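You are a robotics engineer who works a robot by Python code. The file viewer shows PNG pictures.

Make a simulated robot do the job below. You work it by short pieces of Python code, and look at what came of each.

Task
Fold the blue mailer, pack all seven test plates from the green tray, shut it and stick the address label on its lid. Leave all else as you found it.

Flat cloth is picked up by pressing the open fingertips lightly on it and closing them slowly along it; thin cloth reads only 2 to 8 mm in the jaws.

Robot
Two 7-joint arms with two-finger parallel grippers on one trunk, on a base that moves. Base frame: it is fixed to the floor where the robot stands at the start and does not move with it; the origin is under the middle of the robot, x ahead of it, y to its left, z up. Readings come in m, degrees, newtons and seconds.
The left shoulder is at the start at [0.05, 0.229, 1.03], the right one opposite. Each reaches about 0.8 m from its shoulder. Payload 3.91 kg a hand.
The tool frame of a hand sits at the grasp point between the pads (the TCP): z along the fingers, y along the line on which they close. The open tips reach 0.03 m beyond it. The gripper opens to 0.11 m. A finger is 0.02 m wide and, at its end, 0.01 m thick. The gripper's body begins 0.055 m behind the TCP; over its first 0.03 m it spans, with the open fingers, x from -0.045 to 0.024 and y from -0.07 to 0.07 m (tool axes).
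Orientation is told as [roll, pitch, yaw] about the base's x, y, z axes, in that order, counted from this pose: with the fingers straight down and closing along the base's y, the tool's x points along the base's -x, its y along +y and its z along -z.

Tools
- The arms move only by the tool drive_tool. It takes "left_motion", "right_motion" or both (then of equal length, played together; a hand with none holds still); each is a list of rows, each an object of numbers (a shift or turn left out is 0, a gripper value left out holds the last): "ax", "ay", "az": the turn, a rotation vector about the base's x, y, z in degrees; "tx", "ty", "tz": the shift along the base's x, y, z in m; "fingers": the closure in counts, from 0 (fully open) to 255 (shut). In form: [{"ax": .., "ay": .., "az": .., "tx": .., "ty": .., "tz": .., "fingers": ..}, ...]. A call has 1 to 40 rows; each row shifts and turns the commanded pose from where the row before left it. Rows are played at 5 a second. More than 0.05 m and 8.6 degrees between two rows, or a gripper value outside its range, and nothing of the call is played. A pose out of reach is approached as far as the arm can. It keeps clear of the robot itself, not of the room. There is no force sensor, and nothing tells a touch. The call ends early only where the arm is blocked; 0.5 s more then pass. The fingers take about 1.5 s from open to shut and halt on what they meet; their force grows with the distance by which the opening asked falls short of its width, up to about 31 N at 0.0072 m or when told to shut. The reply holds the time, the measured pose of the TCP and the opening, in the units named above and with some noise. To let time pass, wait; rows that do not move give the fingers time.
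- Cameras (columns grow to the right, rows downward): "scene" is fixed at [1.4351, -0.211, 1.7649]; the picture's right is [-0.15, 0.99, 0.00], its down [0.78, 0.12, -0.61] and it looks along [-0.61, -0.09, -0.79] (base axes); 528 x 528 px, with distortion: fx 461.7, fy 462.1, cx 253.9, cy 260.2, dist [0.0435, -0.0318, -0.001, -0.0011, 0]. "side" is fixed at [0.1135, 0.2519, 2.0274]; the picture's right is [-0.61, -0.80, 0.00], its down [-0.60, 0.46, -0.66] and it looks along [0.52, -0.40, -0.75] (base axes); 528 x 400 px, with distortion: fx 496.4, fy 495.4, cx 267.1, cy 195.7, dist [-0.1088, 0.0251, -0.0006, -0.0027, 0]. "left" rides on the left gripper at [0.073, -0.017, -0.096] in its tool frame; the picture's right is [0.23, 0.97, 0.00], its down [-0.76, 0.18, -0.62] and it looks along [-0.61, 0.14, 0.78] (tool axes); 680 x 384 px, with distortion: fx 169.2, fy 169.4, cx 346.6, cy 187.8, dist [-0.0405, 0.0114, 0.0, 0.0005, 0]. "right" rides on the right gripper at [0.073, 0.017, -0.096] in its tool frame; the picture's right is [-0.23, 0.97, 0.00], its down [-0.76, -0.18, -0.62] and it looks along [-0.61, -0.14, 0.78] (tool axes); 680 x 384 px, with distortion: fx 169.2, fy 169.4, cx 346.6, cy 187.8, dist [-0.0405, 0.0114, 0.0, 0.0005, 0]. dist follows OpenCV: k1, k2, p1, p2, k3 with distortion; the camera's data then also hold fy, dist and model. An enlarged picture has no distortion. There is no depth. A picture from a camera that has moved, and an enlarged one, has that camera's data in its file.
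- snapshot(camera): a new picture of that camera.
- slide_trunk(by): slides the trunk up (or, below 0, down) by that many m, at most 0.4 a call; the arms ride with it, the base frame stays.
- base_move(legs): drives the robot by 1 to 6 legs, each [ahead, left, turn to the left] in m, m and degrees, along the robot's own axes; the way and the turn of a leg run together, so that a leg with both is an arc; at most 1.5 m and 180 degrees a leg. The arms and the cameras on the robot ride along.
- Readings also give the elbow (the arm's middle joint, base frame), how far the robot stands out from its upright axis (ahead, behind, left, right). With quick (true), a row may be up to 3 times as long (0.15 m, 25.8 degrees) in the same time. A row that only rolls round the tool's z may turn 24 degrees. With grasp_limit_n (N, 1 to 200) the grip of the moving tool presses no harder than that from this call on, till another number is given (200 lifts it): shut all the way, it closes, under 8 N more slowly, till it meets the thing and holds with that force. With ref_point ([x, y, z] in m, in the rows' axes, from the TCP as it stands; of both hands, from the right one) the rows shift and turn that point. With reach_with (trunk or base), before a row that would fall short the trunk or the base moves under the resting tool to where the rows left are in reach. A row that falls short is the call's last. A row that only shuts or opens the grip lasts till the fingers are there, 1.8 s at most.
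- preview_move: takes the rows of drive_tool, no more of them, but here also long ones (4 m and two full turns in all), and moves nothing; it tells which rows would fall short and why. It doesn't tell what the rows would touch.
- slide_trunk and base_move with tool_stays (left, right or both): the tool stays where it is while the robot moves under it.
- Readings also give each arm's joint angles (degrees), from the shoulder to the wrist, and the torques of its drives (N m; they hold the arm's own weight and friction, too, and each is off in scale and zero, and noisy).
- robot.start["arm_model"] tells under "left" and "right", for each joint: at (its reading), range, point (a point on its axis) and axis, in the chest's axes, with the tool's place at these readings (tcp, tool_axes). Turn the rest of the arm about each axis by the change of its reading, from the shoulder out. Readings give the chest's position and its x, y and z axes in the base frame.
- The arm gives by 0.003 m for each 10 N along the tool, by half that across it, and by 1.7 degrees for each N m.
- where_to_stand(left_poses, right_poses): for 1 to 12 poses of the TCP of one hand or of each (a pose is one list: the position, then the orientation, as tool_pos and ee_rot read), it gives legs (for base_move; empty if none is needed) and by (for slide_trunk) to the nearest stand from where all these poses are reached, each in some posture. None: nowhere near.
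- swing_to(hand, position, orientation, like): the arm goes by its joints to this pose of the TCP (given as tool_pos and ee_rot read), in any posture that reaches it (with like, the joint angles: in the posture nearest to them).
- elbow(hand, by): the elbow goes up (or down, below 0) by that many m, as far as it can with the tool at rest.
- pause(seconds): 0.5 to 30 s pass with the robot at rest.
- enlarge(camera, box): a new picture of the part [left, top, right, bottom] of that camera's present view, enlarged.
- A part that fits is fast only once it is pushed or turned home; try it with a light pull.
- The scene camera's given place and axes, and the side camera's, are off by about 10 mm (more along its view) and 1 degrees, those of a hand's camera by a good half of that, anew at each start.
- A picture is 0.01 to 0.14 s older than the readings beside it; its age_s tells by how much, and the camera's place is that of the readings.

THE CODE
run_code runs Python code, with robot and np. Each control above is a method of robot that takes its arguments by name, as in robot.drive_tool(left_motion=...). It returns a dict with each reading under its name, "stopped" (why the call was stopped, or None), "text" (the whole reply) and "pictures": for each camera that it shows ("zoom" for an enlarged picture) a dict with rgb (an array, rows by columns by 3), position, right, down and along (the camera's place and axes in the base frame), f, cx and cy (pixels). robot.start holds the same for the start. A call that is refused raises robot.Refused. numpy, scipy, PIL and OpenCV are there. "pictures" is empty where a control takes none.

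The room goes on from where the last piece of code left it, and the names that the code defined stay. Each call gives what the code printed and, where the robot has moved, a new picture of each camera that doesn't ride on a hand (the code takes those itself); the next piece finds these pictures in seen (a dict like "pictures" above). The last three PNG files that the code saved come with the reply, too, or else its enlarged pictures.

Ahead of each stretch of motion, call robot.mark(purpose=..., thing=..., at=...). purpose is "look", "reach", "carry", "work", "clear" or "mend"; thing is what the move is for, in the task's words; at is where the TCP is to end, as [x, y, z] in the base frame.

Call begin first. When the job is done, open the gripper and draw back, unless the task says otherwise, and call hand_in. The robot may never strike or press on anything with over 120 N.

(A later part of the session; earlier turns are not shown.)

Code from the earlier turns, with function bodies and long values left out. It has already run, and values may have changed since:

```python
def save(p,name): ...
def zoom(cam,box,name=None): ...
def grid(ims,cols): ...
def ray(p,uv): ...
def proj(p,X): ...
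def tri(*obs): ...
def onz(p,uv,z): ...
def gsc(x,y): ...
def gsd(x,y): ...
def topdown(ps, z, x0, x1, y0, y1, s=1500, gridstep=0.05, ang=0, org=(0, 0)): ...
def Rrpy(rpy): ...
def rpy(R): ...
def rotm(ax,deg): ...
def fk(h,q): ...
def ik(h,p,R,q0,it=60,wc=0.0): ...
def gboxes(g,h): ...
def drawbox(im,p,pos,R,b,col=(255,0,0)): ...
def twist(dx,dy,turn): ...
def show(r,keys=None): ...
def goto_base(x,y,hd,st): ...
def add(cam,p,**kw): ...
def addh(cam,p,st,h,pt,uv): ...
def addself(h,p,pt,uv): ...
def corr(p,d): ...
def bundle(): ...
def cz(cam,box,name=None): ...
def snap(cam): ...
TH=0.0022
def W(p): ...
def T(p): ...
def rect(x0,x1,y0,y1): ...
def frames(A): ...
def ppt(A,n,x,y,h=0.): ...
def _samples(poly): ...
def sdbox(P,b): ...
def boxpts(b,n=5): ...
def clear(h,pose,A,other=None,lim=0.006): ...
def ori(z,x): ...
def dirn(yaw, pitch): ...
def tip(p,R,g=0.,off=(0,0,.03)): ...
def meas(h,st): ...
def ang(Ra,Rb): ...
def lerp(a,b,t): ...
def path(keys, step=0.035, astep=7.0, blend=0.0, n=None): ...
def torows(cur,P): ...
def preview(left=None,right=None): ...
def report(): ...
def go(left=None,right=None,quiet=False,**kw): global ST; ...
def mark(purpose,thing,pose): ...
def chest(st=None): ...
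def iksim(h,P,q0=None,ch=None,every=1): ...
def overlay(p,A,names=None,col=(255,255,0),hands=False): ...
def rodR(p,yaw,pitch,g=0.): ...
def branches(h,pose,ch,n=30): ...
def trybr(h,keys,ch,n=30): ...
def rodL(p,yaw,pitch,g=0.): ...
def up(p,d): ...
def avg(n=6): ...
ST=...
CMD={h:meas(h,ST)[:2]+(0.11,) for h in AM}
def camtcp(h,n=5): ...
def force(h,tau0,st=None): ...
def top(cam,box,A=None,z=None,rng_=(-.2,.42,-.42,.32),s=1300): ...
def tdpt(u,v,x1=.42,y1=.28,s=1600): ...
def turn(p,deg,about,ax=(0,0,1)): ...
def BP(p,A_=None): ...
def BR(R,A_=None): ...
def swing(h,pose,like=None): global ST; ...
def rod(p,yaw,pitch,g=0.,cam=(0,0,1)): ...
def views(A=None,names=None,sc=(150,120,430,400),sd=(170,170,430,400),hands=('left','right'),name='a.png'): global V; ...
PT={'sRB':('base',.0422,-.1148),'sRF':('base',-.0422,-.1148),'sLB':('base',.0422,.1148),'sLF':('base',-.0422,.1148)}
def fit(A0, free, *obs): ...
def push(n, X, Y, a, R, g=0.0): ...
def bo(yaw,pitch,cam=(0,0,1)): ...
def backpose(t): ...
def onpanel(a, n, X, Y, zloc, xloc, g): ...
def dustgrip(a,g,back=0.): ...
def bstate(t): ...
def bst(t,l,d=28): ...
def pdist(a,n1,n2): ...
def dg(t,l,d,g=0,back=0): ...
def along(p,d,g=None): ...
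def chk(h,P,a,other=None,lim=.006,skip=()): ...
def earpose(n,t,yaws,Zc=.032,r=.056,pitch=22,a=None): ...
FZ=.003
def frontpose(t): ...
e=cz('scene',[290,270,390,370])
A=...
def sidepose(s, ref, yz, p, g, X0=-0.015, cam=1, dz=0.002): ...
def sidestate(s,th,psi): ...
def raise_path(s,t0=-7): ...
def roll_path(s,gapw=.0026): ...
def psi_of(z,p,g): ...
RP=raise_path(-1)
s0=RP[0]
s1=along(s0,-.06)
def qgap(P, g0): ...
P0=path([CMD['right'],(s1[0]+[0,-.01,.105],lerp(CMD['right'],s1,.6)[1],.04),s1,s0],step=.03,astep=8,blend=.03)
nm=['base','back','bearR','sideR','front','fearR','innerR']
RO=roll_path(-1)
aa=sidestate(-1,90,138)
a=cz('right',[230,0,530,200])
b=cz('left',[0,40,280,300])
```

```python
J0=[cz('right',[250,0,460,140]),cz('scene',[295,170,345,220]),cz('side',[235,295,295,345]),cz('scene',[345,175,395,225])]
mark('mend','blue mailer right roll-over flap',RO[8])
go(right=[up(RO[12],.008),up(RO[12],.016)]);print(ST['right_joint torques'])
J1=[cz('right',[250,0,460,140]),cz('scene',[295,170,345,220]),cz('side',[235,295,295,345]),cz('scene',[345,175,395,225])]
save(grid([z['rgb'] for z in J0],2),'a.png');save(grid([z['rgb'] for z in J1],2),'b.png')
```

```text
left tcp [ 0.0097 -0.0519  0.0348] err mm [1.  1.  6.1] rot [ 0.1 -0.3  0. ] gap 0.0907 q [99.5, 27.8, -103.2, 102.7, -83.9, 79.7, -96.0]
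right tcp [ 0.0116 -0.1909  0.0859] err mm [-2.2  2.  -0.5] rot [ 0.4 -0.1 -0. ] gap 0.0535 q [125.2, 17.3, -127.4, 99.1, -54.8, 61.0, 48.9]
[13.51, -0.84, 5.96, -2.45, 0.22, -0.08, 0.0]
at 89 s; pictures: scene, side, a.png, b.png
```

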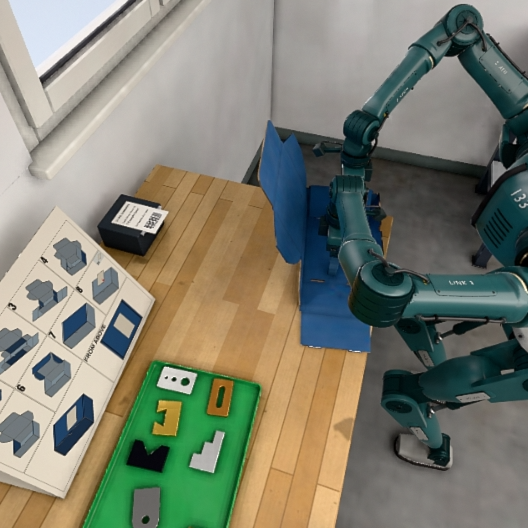

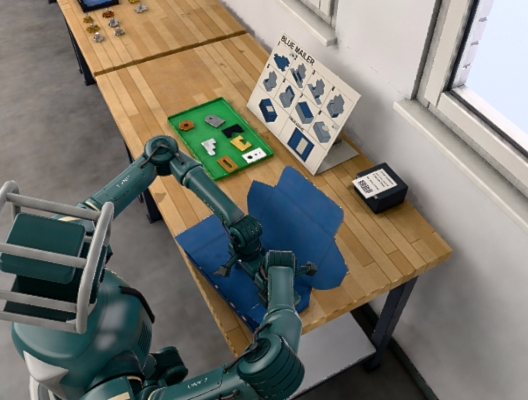

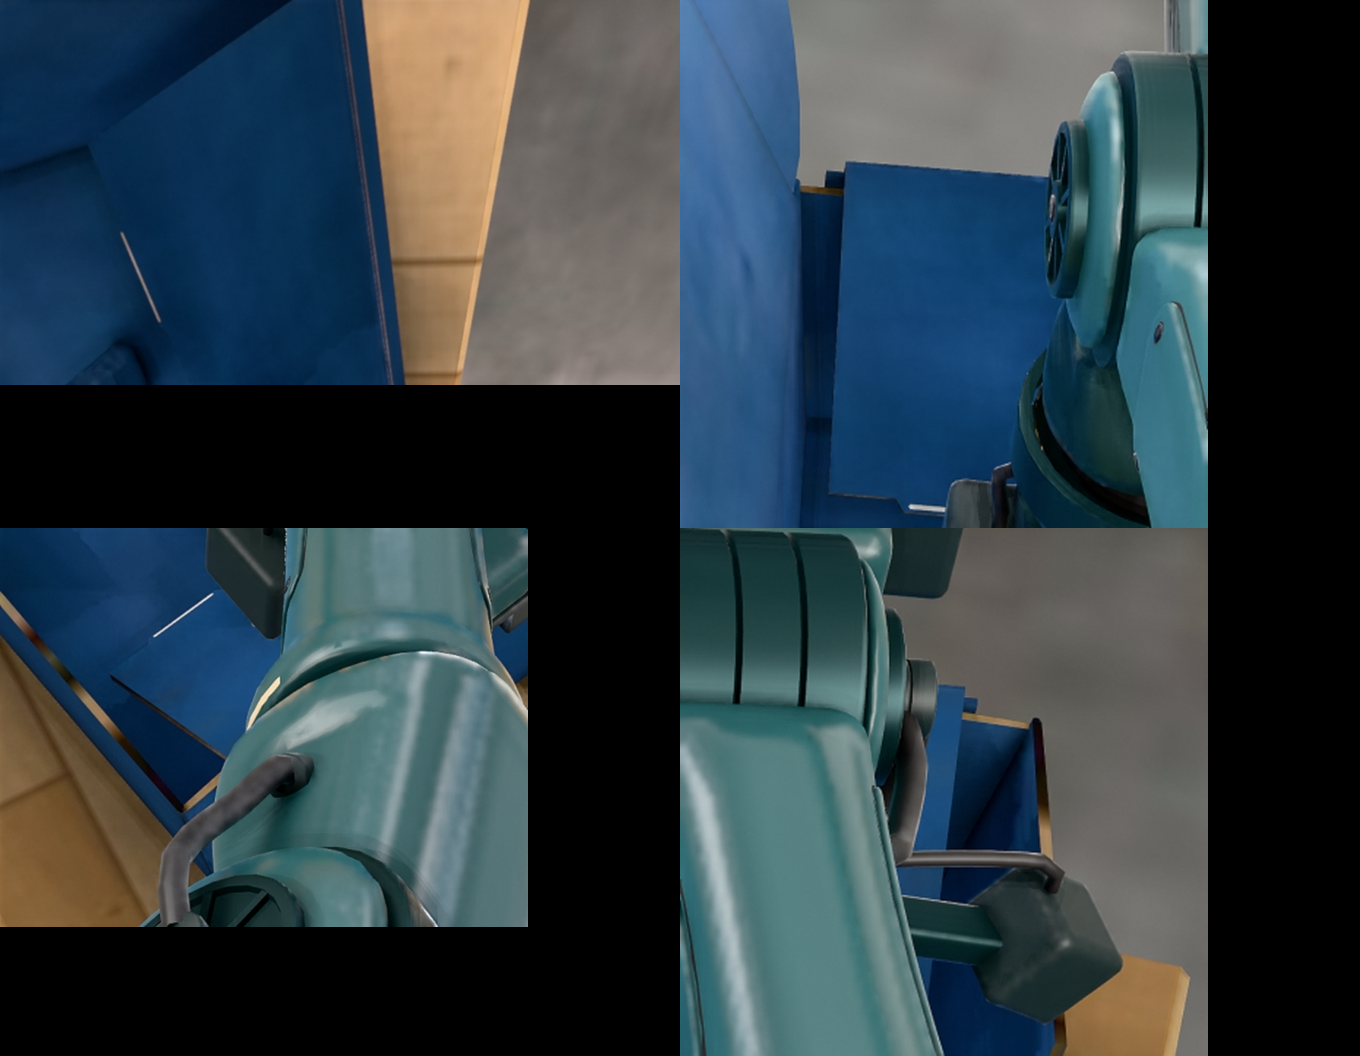

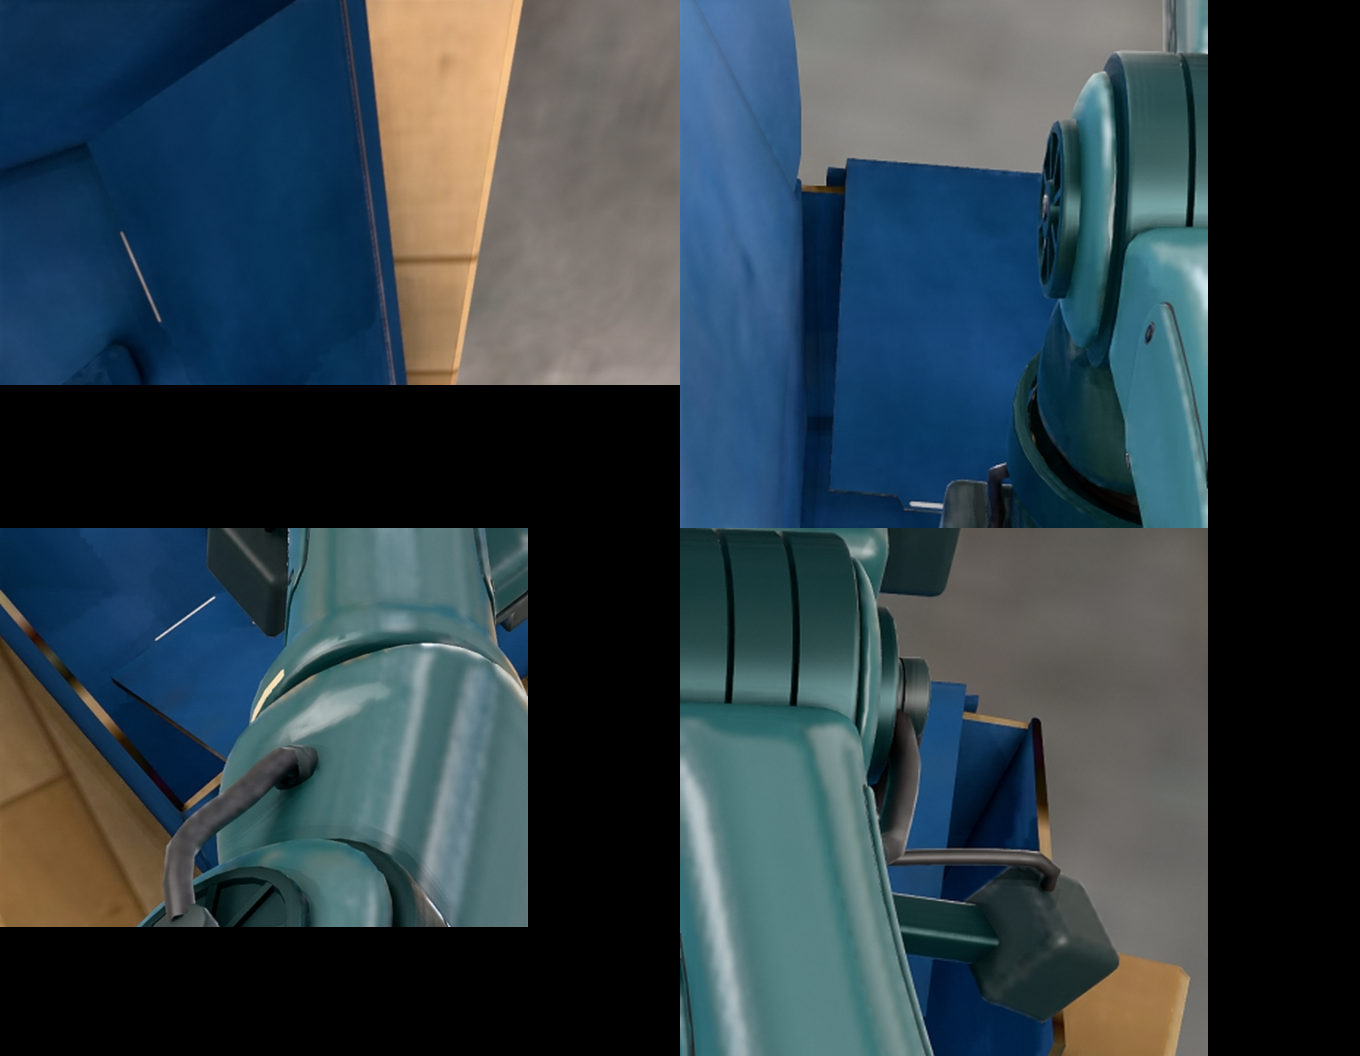

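```python
def wrench(h,dtau,st=None):
    st=st or ST;c,Rc=chest(st);p,R,pts,axs=fk(h,np.array(st[h+'_joint angles']));p=p+R[:,2]*.03
    J=np.c_[np.cross(axs,p-pts),axs];w=np.array([.3,.3,.5,.5,1,1,1])
    x=np.linalg.lstsq(J*w[:,None],-np.array(dtau)*w,rcond=None)[0];Rb=BR(np.eye(3)).T@Rc
    return Rb@x[:3],Rb@x[3:]
F_,M_=wrench('right',np.array([0.47,-4.03,-2.85,1.16,-1.02,-0.61,0.09])-np.array(ST['right_joint torques']));print(F_,M_,np.cross(F_,M_)/(F_@F_))
PT.update({'inRB0':('innerR',.0765,-.21),'inRF0':('innerR',-.0765,-.21),'inLB0':('innerL',.0765,.21),'inLF0':('innerL',-.0765,.21)})
aa=fit(dict(A,sideR=90,stripR=40,innerR=83),['x','y','yaw','sideR','stripR','innerR','front','back'],(J1[0],dict(inRB=(88,146))) if 0 else (J1[0],dict(inRF=(88,146))),
 (J1[1],dict(inRB=(150,490),inRB0=(167,160),swRB=(147,173),bwR=(119,185))),(J1[2],dict(inRF=(114,152),fwR=(182,280))),(J1[3],dict(inRF0=(286,157),swRF=(299,172),fwR=(356,195))),(e,dict(sLB=(146,55),inLB=(54,397),inLF=(428,433))))
print(clear('right',meas('right',ST),aa,meas('left',ST),lim=.01))
for n1,n2 in (('innerR','fearR'),('innerR','bearR'),('stripR','fearR'),('stripR','bearR')): print(n1,n2,pdist(aa,n1,n2))
a=cz('right',[330,60,470,170]);b=cz('right',[230,0,530,200])
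save(grid([a['rgb'],overlay(b,aa,nm+['stripR'])],2),'a.png')
```

```text
[-4.9858 -0.3678 36.5023] [0.1636 0.384  0.1131] [-0.0104  0.0048 -0.0014]
{'x': 0.0094, 'y': -0.0917, 'yaw': 11.1, 'sideR': 89.6, 'stripR': 21.0, 'innerR': 103.7, 'front': 78.9, 'back': 85.0} rms 38.6 {'inRF': [77.1, 180.9]}
{'tip+:fearR': 6.8, 'fing+:fearR': 9.4, 'tip+:sideR': -0.1, 'fing+:sideR': 1.6, 'tip+:stripR': 1.2, 'fing+:stripR': 1.6, 'tip+:innerR': 5.6, 'fing+:innerR': 3.8, 'tip-:innerR': 1.2}
innerR fearR 0.0019350165589743353
innerR bearR 0.006227432823774327
stripR fearR 0.004663988047083356
stripR bearR 0.004066763441225958
at 89 s; pictures: a.png
```

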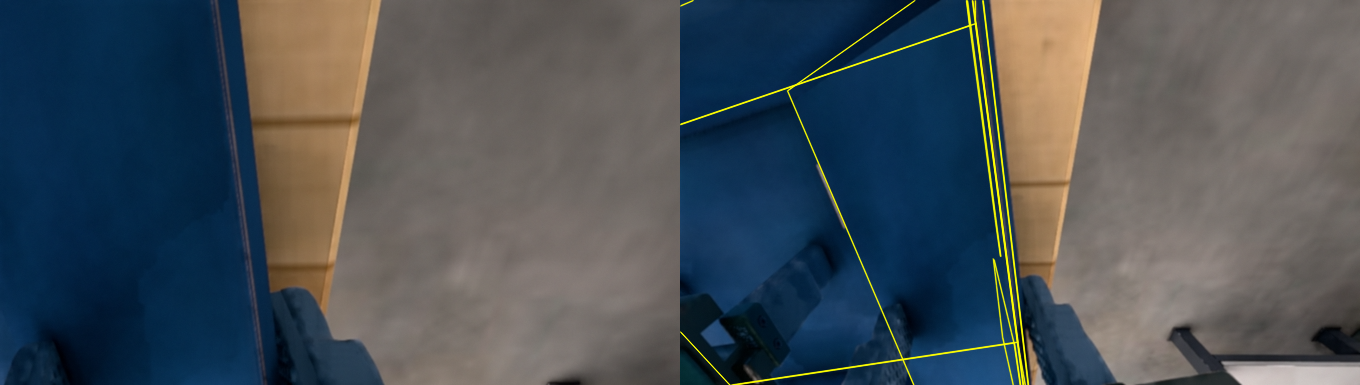

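```python
A=dict(aa)
RS=BR(ori((0,0,-1),(0,-1,0)))
def strad(xo,z,g=.07,Y=.08): return tip(BP((xo+g/2,Y,TH+FZ+z)),RS,g)   # xo: the outer pad
c0=CMD['left'];k1=up(c0,.05);k2=lerp(up(c0,.11),strad(-.104,.10,.08),.65);k2=(k2[0]+[0,.012,0],k2[1],.08)
PL=qgap(path([c0,k1,k2,strad(-.105,.095,.07),strad(-.103,.05),strad(-.0815,.008),strad(-.0815,.001)],step=.022,astep=8,blend=.02),.09)+[strad(-.0815,-.004)]
Rm=meas('right',ST)
for i,p in enumerate(PL): print(i,clear('left',p,A,Rm,lim=.005))
preview(left=PL)
```

```text
0 {}
1 {}
2 {}
3 {}
4 {}
5 {}
6 {}
7 {}
8 {}
9 {}
10 {}
11 {}
12 {}
13 {}
14 {}
15 {'tip+:front': 1.6, 'fing+:front': 0.6}
16 {'tip+:front': -2.8, 'fing+:front': -7.6}
17 {'tip+:base': 4.2, 'tip-:base': 4.0, 'tip+:front': -5.5, 'fing+:front': -7.8, 'blk+:front': 0.0}
18 {'tip+:base': 0.4, 'tip-:base': -1.0, 'tip+:front': -4.5, 'fing+:front': -7.8, 'blk+:front': -2.1, 'tip+:table': 1.2, 'tip-:table': 1.2}
left 19 every row is in reach
at 89 s; pictures: scene, side
```

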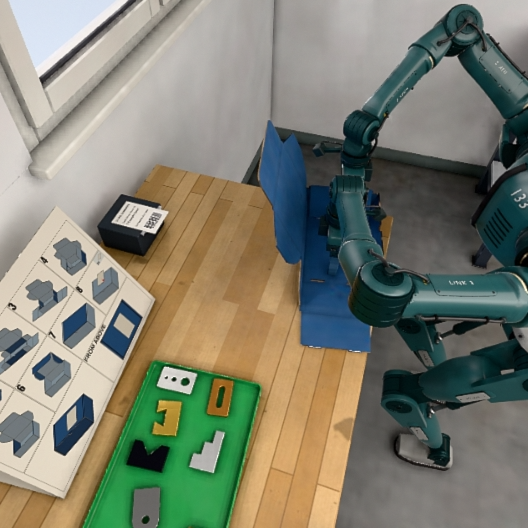

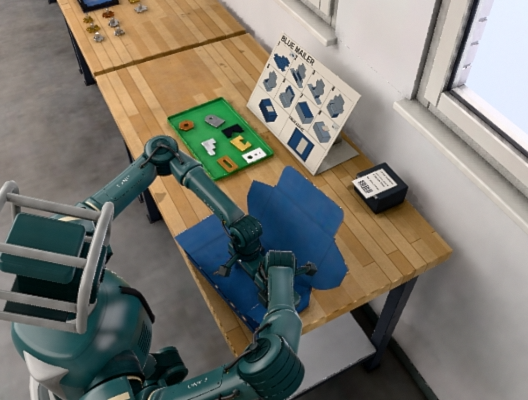

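```python
k2=lerp(up(c0,.11),strad(-.104,.10,.08),.65);k2=(k2[0]+[0,.012,0],k2[1],.08)
land=strad(-.0995,-.005,.08)
PL=qgap(path([c0,k1,k2,strad(-.108,.095,.08),strad(-.106,.04,.08),strad(-.0995,.003,.08)],step=.022,astep=8,blend=.02),.09)+[land]
piv=BP((-.0115,.08,TH+FZ-.005));Yb=BR(np.eye(3))[:,1]
PT_=[turn(land,t,piv,Yb) for t in (3.5,7,10.5,13.8)]
chk('left',PL,A,Rm,skip=('base','table'));print(clear('left',PT_[-1],dict(A,front=89),Rm));preview(left=PL+PT_)
mark('mend','blue mailer front wall',PT_[-1])
go(left=PL+PT_)
aa=dict(A,front=89)
J2=[cz('scene',[290,160,400,270]),cz('side',[190,240,330,360]),snap('right'),snap('left')]
save(grid([overlay(z,aa,nm) for z in J2],2),'a.png')
```

```text
left 18 rows; closest {'fing+:front': (2.9, 16), 'blk+:front': (2.9, 17), 'body:front': (4.0, 17)}
{'tip-:base': -1.9, 'fing+:front': -0.4, 'tip-:table': -0.3}
left 22 every row is in reach
left tcp [-0.0567 -0.0215  0.0443] err mm [-0.7  1.6  3.5] rot [ 0.  -0.7 -0.1] gap 0.0786 q [105.5, 34.9, -109.1, 111.2, -68.1, 77.5, -7.6]
right tcp [ 0.0124 -0.1916  0.087 ] err mm [-1.4  1.3  0.6] rot [ 0.3 -0.3  0.1] gap 0.052 q [125.5, 17.2, -127.3, 99.1, -54.7, 61.3, 49.0]
at 94 s; pictures: scene, side, a.png
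```

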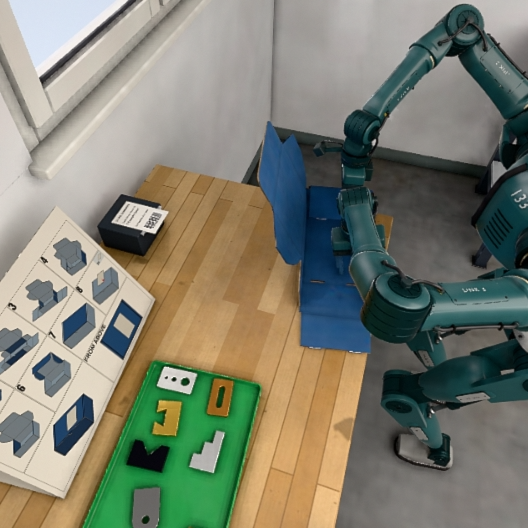

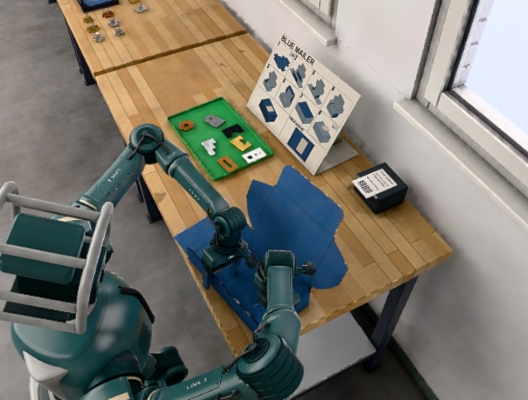

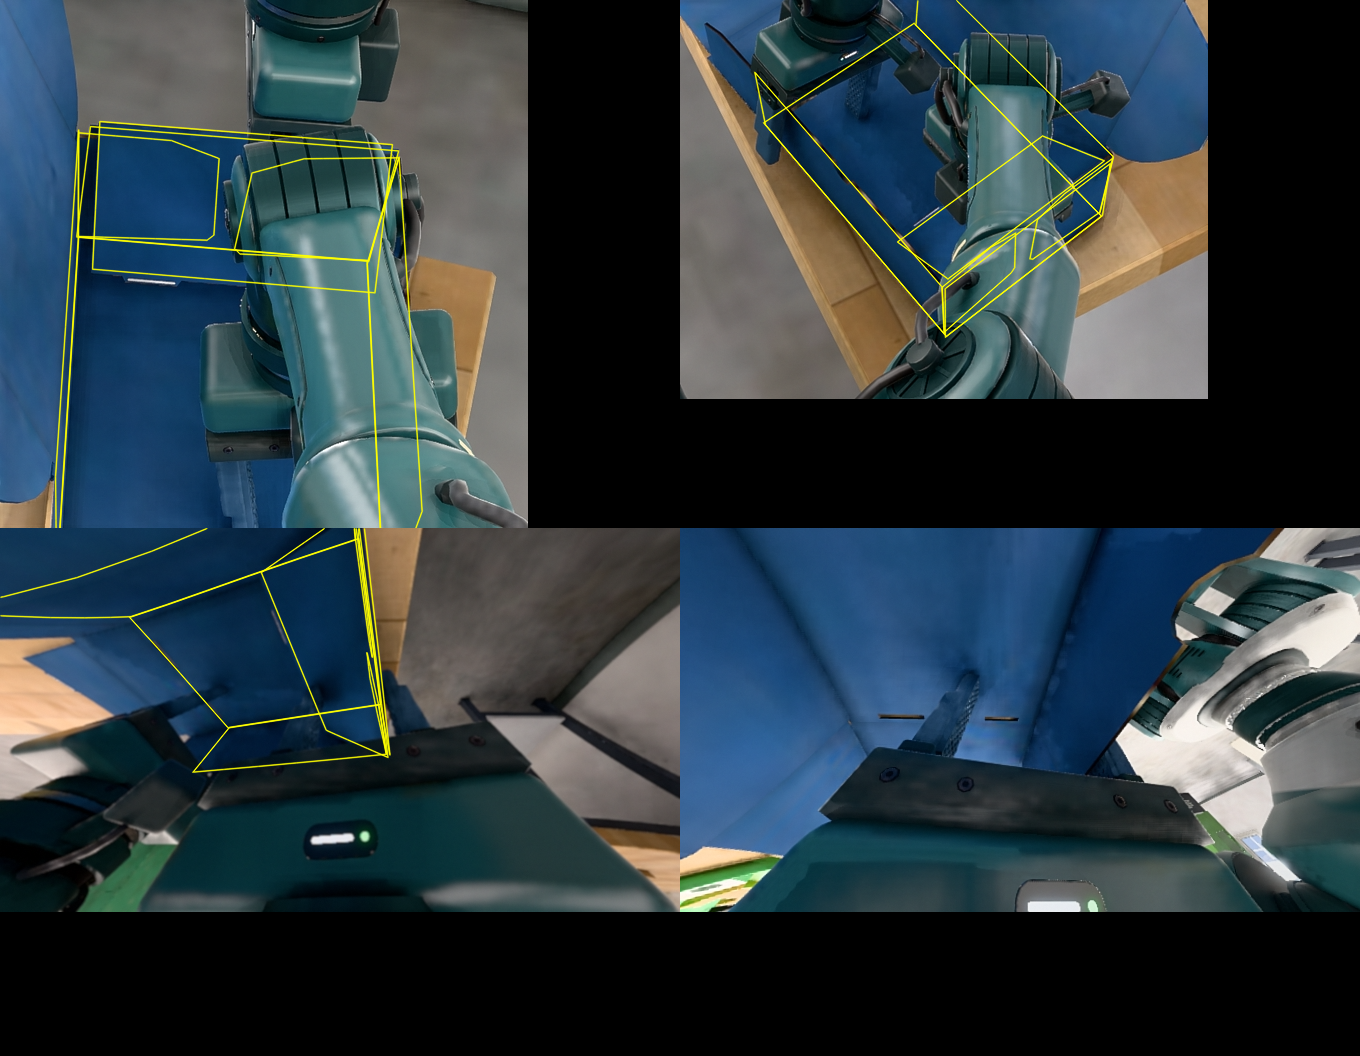

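```python
A=dict(A,front=90)
def errs(h): 
    m=meas(h,ST);return BR(np.eye(3)).T@(m[0]-CMD[h][0])*1000,(m[2]-CMD[h][2])*1000
mark('work','blue mailer right roll-over flap',RO[-1])
for seg in ([(.047,87,.052),(.041,87,.052),(.036,88,.048)],[(.032,88,.043),(.028,89,.037),(.025,90,.030)]):
    go(right=[sidepose(-1,'out',(-.0022,z),p,g) for z,p,g in seg],quiet=True);er=errs('right');print(er,ST['right_joint torques'])
    if er[0][2]>5 or er[1]>4: break
J2=[cz('scene',[295,170,365,240]),cz('side',[190,240,330,360]),cz('right',[230,0,470,200])]
aa=sidestate(-1,90,162)
save(grid([J2[0]['rgb'],overlay(J2[0],aa,nm),J2[2]['rgb'],overlay(J2[2],aa,nm)],2),'a.png')
```

```text
(array([-0.4848,  1.9789,  2.7836]), 0.1999999999999988) [10.77, 0.18, 4.96, -2.0, 0.12, -0.25, -0.01]
(array([-0.6688,  1.2186,  0.9029]), -1.3999999999999986) [10.87, 0.43, 4.41, -2.28, -0.1, -0.36, 0.0]
at 96 s; pictures: scene, side, a.png
```

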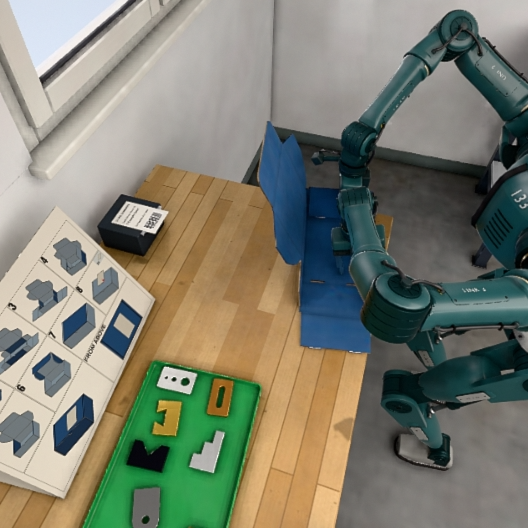

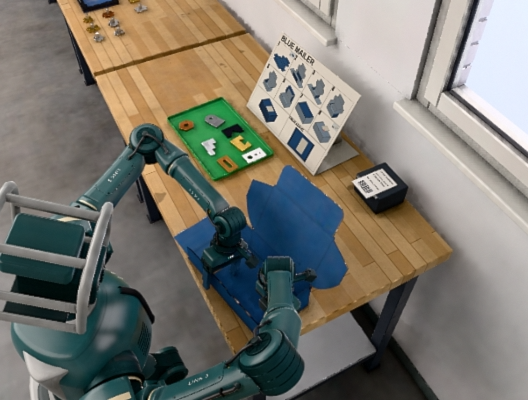

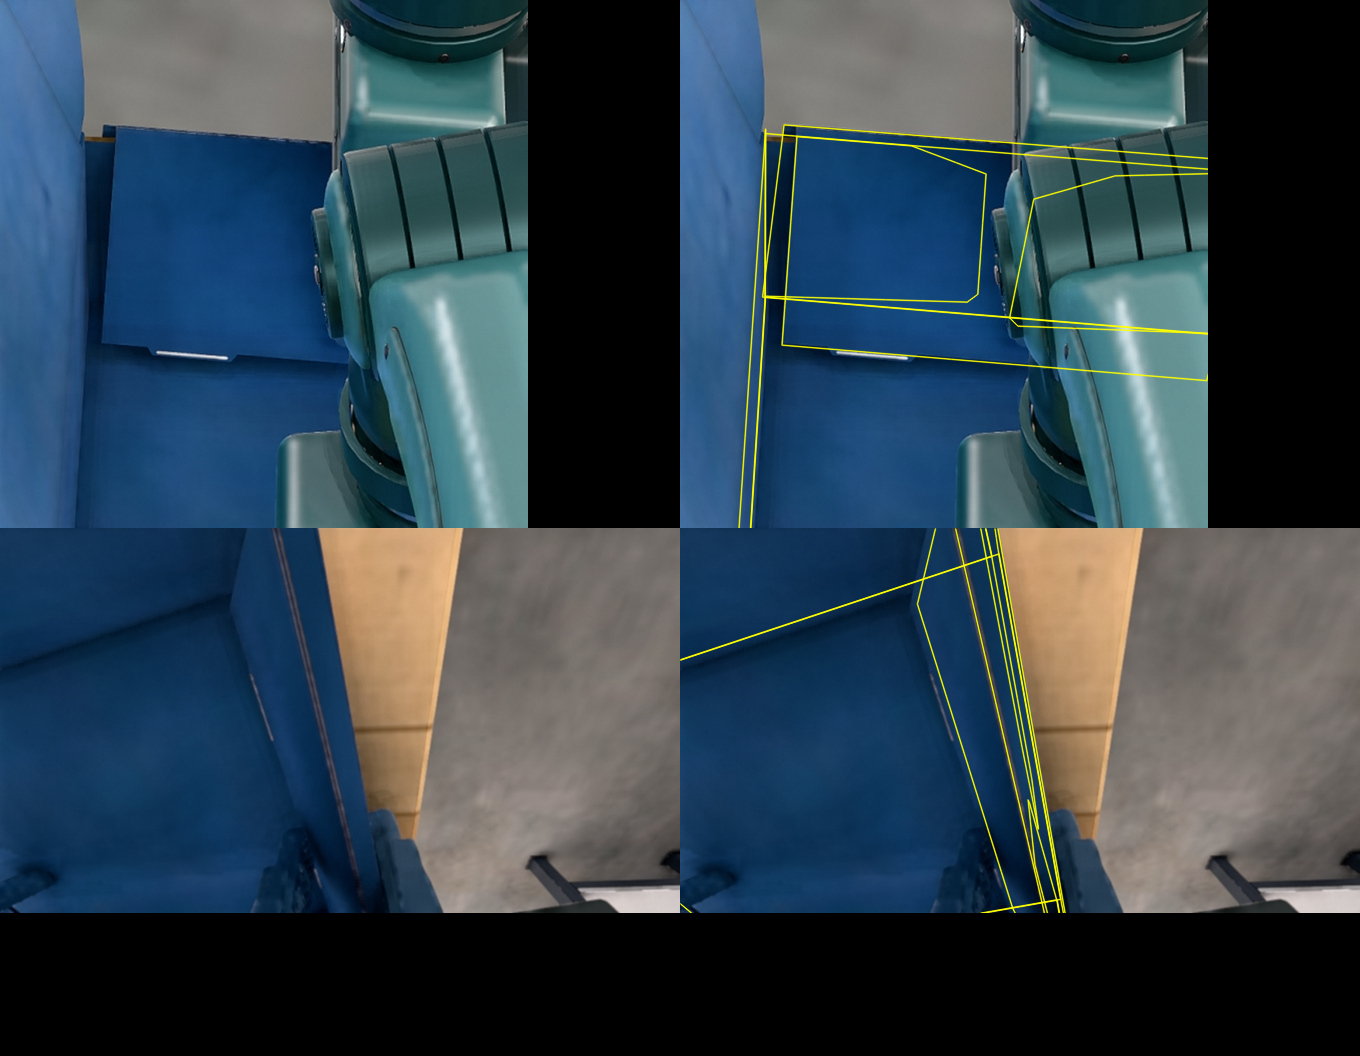

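```python
P=[sidepose(-1,'out',(-.0022,z),90,g) for z,g in ((.022,.023),(.020,.017),(.018,.012),(.017,.008))]
go(right=P,quiet=True);print(errs('right'),ST['right_finger_gap'])
go(right=[(P[-1][0],P[-1][1],0.)],quiet=True);print(errs('right'),ST['right_finger_gap'],ST['right_joint torques'])
J2=[cz('scene',[298,178,348,228]),cz('side',[225,285,305,345]),cz('right',[270,0,420,120]),cz('right',[290,70,440,190])]
aa=sidestate(-1,90,180)
save(grid([z['rgb'] for z in J2],2),'a.png')
```

```text
(array([-0.7888,  2.4173,  6.0029]), 0.9999999999999991) 0.009
(array([-0.2336,  4.1001,  4.1029]), 8.3) 0.0083 [9.33, -0.76, 3.2, -1.22, -0.03, -0.09, 0.05]
at 98 s; pictures: scene, side, a.png
```

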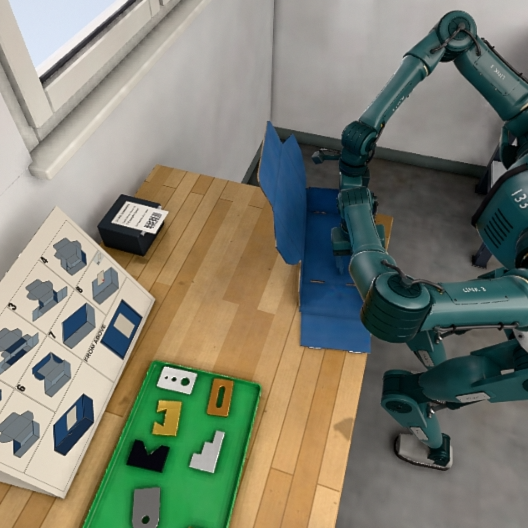

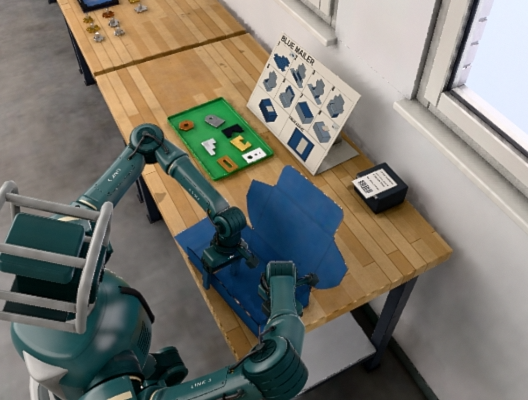

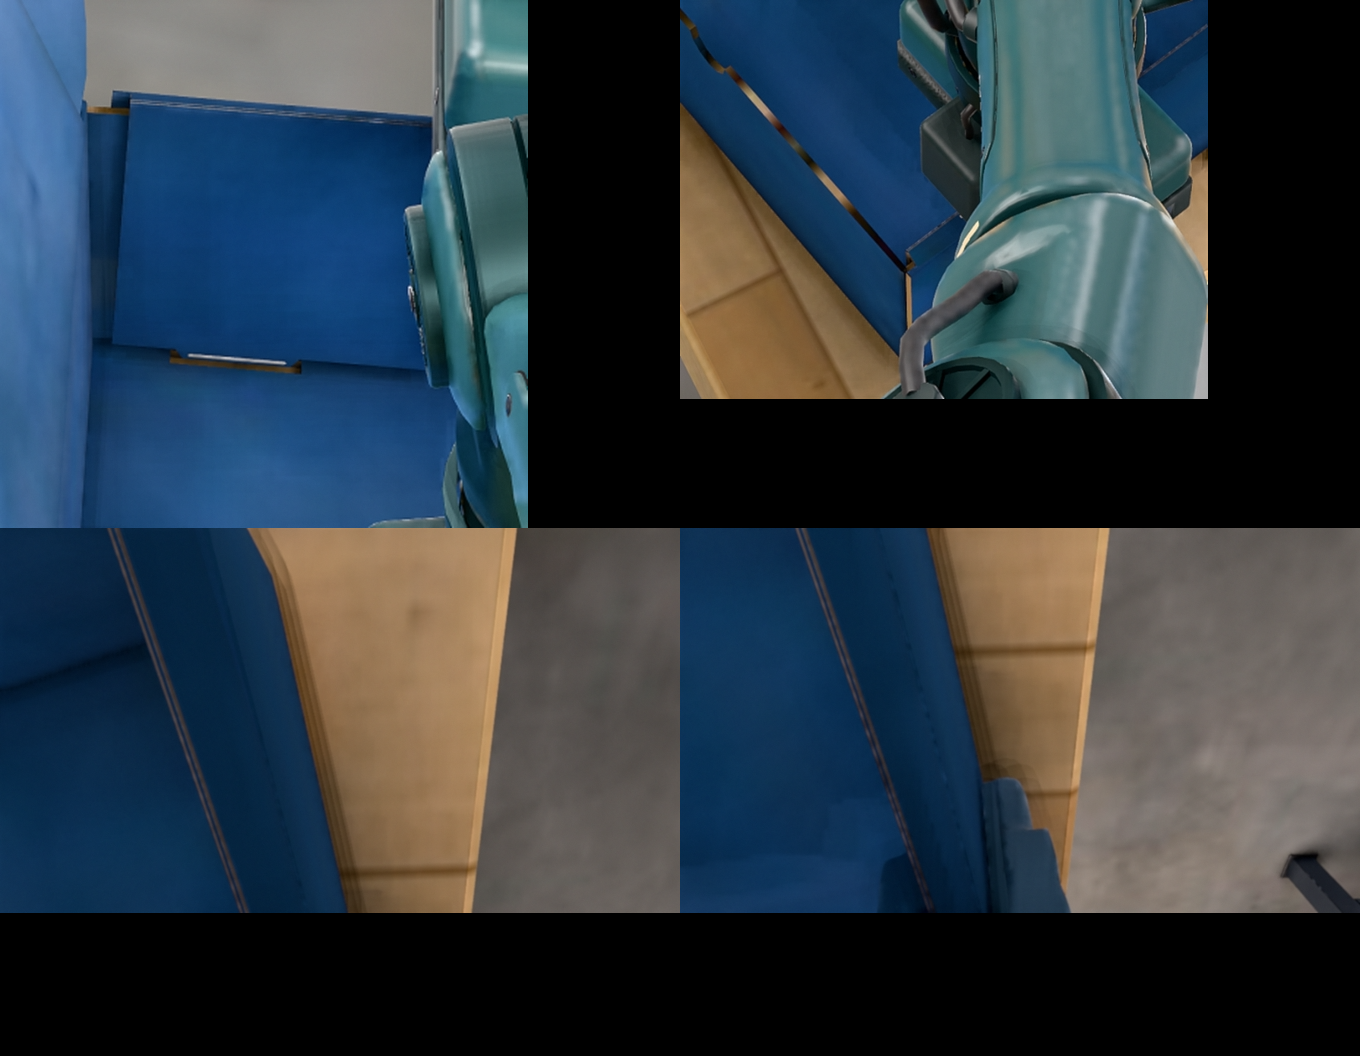

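```python
c0=CMD['right'];c1=up(c0,BP((0,.003,.003))-BP((0,0,0)))
mark('clear','blue mailer right side wall',c1)
go(right=[(c1[0],c1[1],.024),(c1[0],c1[1],.024)],quiet=True);print(errs('right'),ST['right_finger_gap'],ST['right_joint torques'])
J2=[cz('scene',[298,178,348,228]),cz('side',[225,285,305,345]),cz('right',[270,0,420,120]),cz('right',[290,70,440,190])]
save(grid([z['rgb'] for z in J2],2),'a.png')
```

```text
(array([0.5183, 2.6764, 0.2029]), 0.5999999999999999) 0.0246 [12.35, 1.11, 4.62, -3.09, -0.32, 0.1, -0.01]
at 99 s; pictures: scene, side, a.png
```

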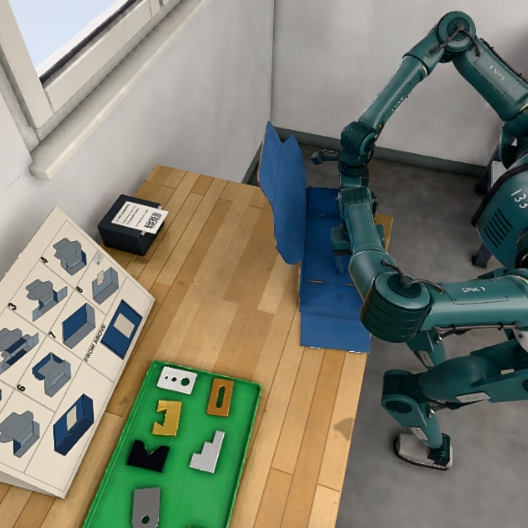

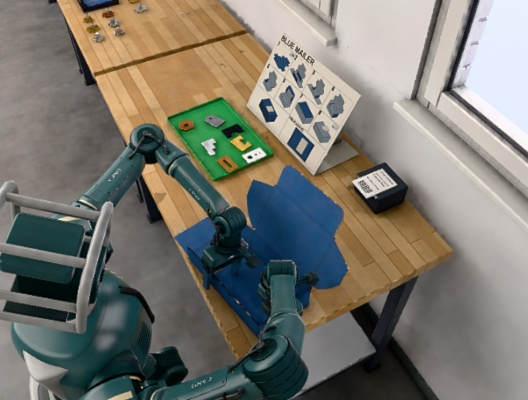

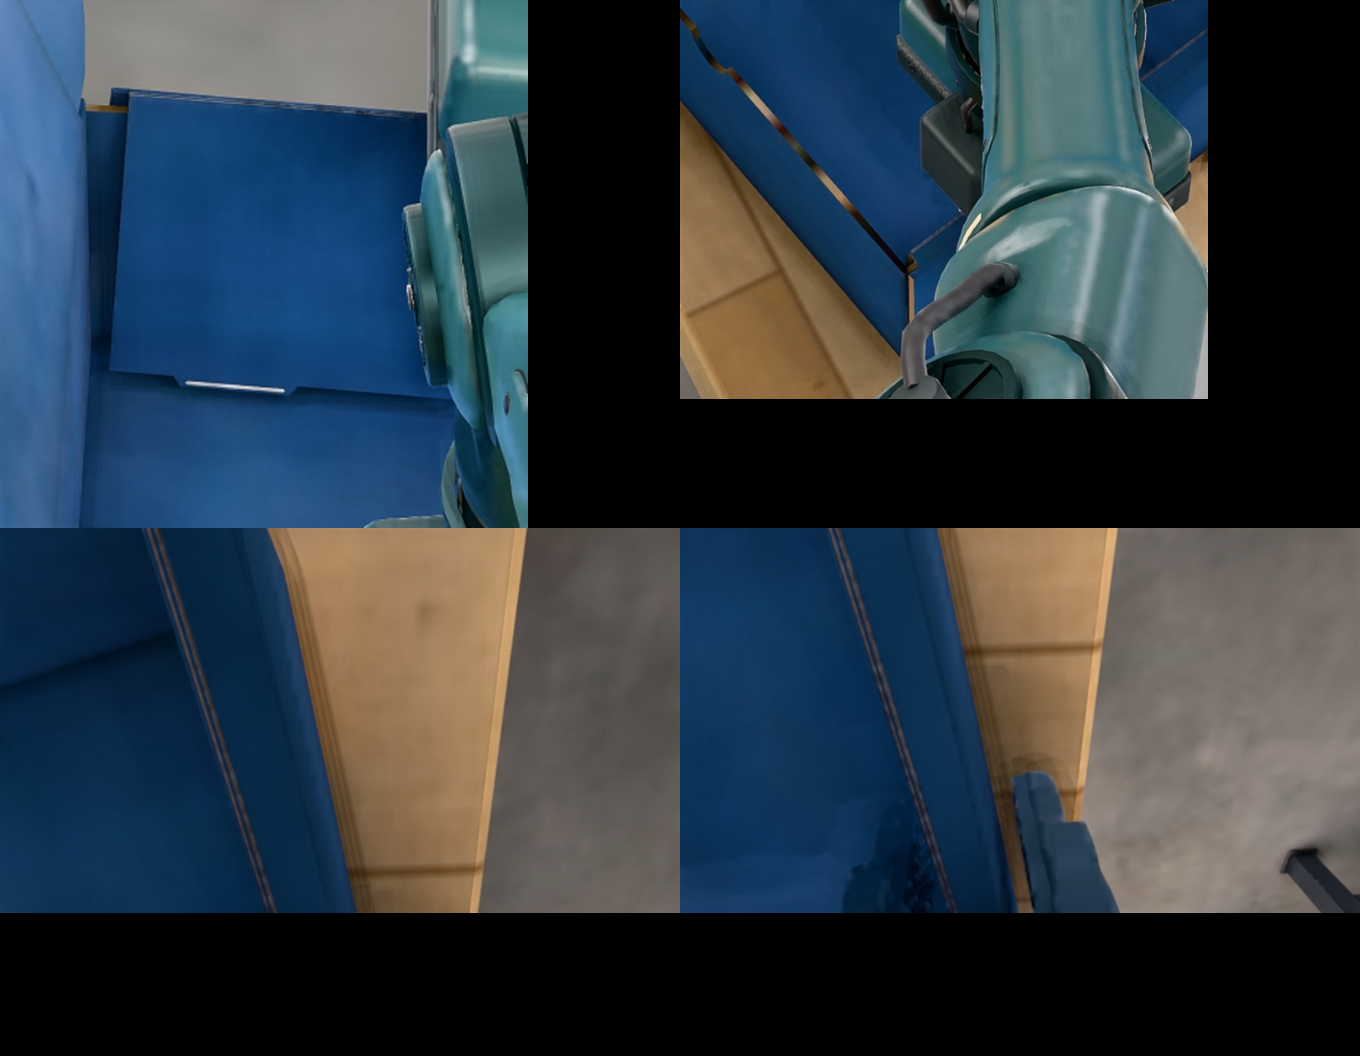

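```python
def wallgrip(s,z,g,yc=.0035,X0=-.015,cam=1): return sidepose(s,'out',(yc-g/2,z),90,g,X0=X0,cam=cam)
mark('work','blue mailer right lock tabs',wallgrip(-1,.012,0))
go(right=[wallgrip(-1,.028,.02),wallgrip(-1,.036,.013),wallgrip(-1,.036,0)],quiet=True);print(errs('right'))
K0=cz('scene',[305,195,340,230])
go(right=[wallgrip(-1,z,0) for z in (.031,.026,.021)],quiet=True);print(errs('right'),ST['right_joint torques'])
K1=cz('scene',[305,195,340,230]);K2=cz('right',[270,0,420,120]);K3=cz('scene',[298,178,348,228])
save(grid([z['rgb'] for z in (K0,K1,K3,K2)],2),'a.png')
```

```text
(array([ 1.2775, -0.3507, -0.6971]), 8.3)
(array([ 1.3774, -0.354 , 13.9029]), 8.200000000000001) [2.27, -4.33, 1.26, -0.4, -0.2, -2.22, 0.02]
at 102 s; pictures: scene, side, a.png
```

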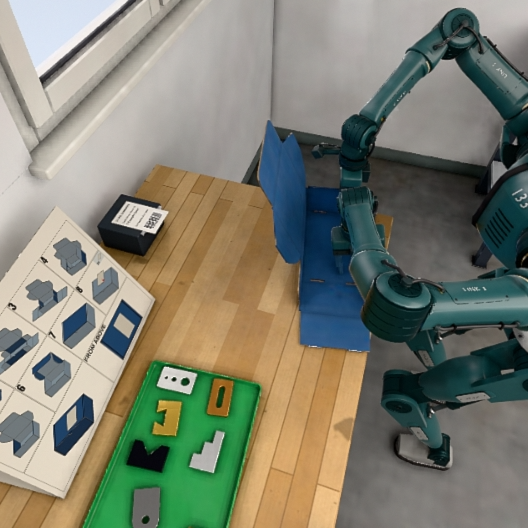

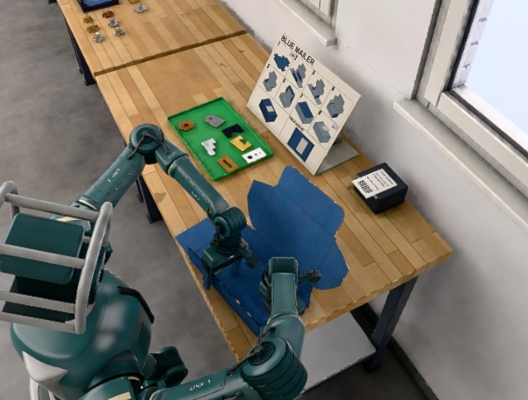

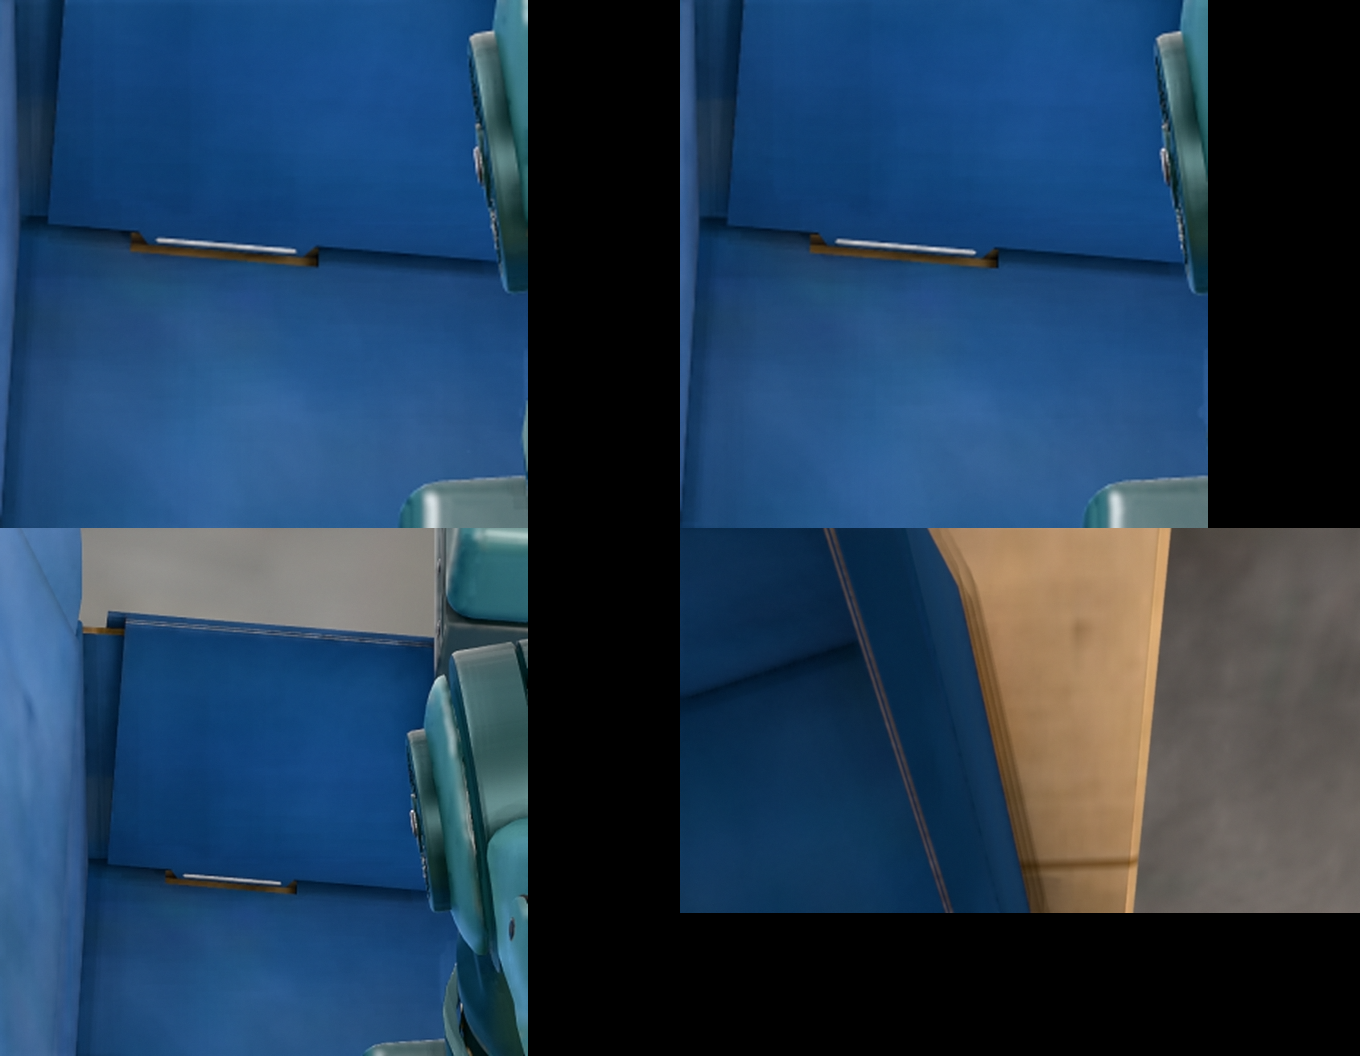

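```python
def wallpress(s,z,g,X0,tilt,yc=.0035,cam=1):
    p=wallgrip(s,z,g,yc,X0,cam);t=p[0]+p[1][:,2]*.03
    return turn(p,-cam*tilt,t,BR(np.eye(3))[:,1])
P=[wallgrip(-1,.035,0),wallgrip(-1,.036,.013)]+[wallpress(-1,.036-.002*i,.013,-.015+.010*i,4.5*i) for i in (1,2,3,4)]+[wallpress(-1,.028,.007,.025,18)]
aa=sidestate(-1,90,180);Lm=meas('left',ST)
print(clear('right',wallpress(-1,.015,.009,.025,18),dict(aa,lid=-20),Lm,lim=.01));preview(right=P)
mark('work','blue mailer right lock tabs',wallpress(-1,.015,.007,.025,18))
go(right=P,quiet=True);print(errs('right'))
K=[cz('scene',[305,195,340,230])]
for zs in ((.022,.017,.012),(.008,)):
    go(right=[wallpress(-1,z,.007,.025,18) for z in zs],quiet=True);er=errs('right');print(zs,er,ST['right_joint torques']);K.append(cz('scene',[305,195,340,230]))
    if er[0][2]>9: break
K.append(cz('scene',[300,160,390,250]))
save(grid([z['rgb'] for z in K],2),'a.png')
```

```text
{'fing+:fearR': 8.3, 'fing-:fearR': 3.6, 'motor:fearR': 5.8, 'tip+:bearR': 3.0, 'fing+:bearR': 3.1, 'tip-:bearR': 3.5, 'fing-:bearR': 3.5, 'tip+:sideR': -0.1, 'fing+:sideR': -0.1, 'blk+:sideR': 1.8, 'tip-:sideR': 6.9, 'fing-:sideR': 6.9, 'blk-:sideR': 7.3, 'body:sideR': 7.4, 'motor:sideR': 1.2, 'fing+:stripR': -0.1, 'blk+:stripR': 1.8, 'fing-:stripR': 0.4, 'blk-:stripR': 2.0, 'body:stripR': 7.3, 'motor:stripR': 0.8, 'tip+:innerR': 6.4, 'fing+:innerR': 6.4, 'blk+:innerR': 6.9, 'tip-:innerR': 0.4, 'fing-:innerR': 0.4, 'blk-:innerR': 2.0, 'body:innerR': 7.3, 'motor:innerR': 0.8}
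right 7 every row is in reach
(array([-0.8921,  1.0179,  2.0712]), 2.900000000000001)
(0.022, 0.017, 0.012) (array([-0.0253, -0.011 , 12.5712]), 3.8000000000000003) [3.8, -4.09, 0.47, 0.62, 0.5, -0.57, 0.4]
at 105 s; pictures: scene, side, a.png
```

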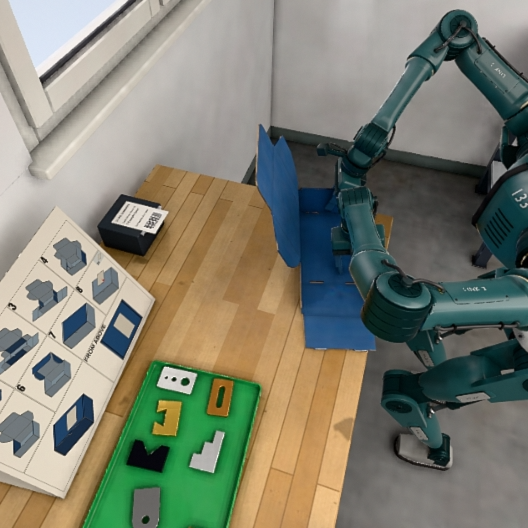

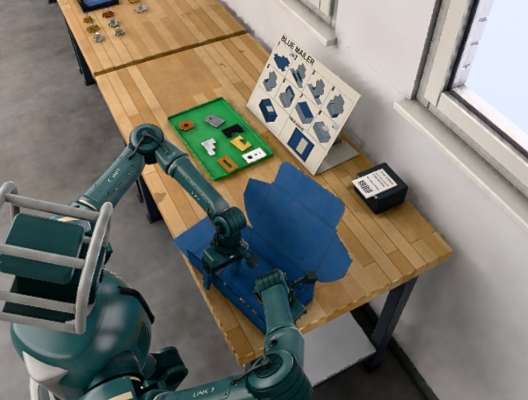

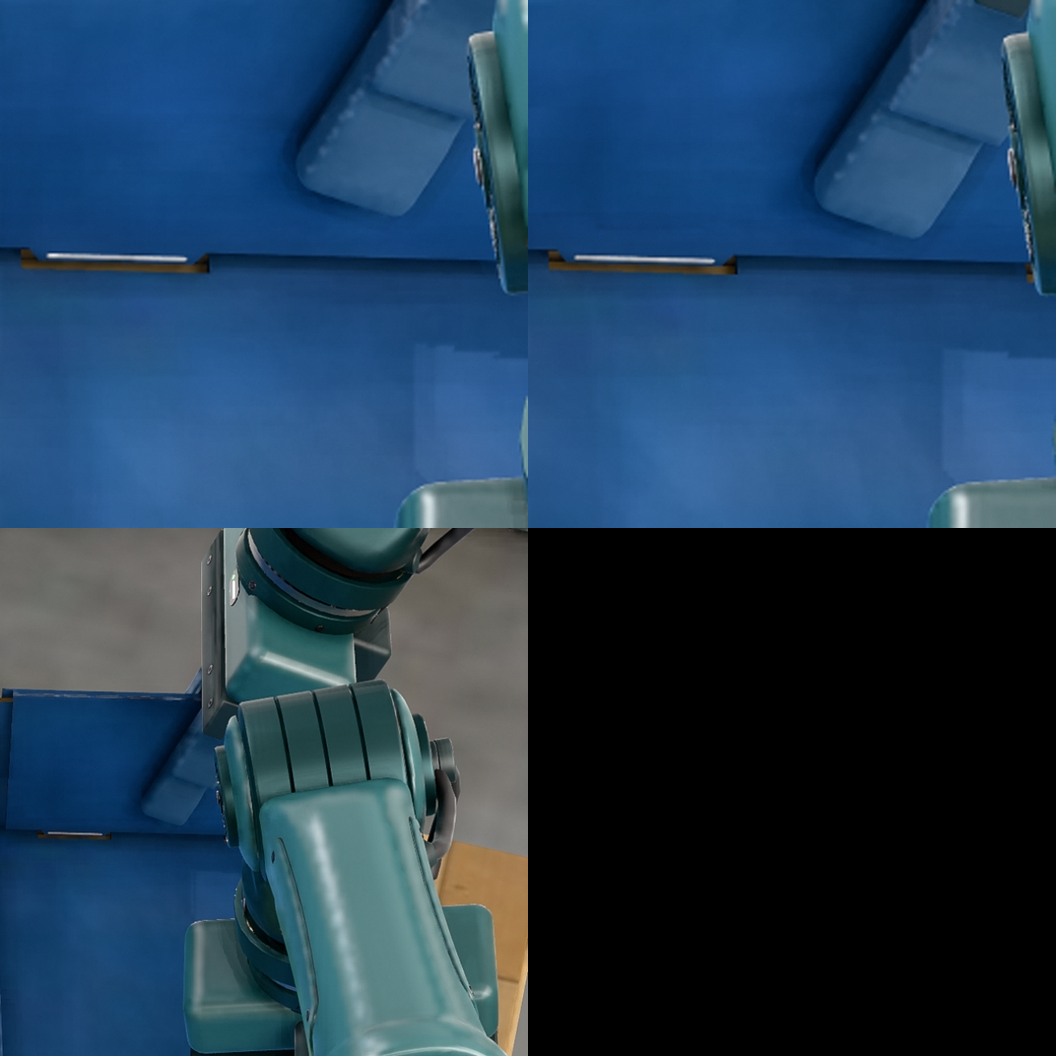

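```python
a=cz('scene',[285,170,385,270]);b=cz('scene',[285,262,385,362]);c=cz('side',[165,205,345,345]);d=cz('right',[230,0,470,200]);f=cz('left',[150,100,420,250])
save(grid([z['rgb'] for z in (a,b,c,d,f)],2),'a.png')
```

```text
at 105 s; pictures: a.png
```

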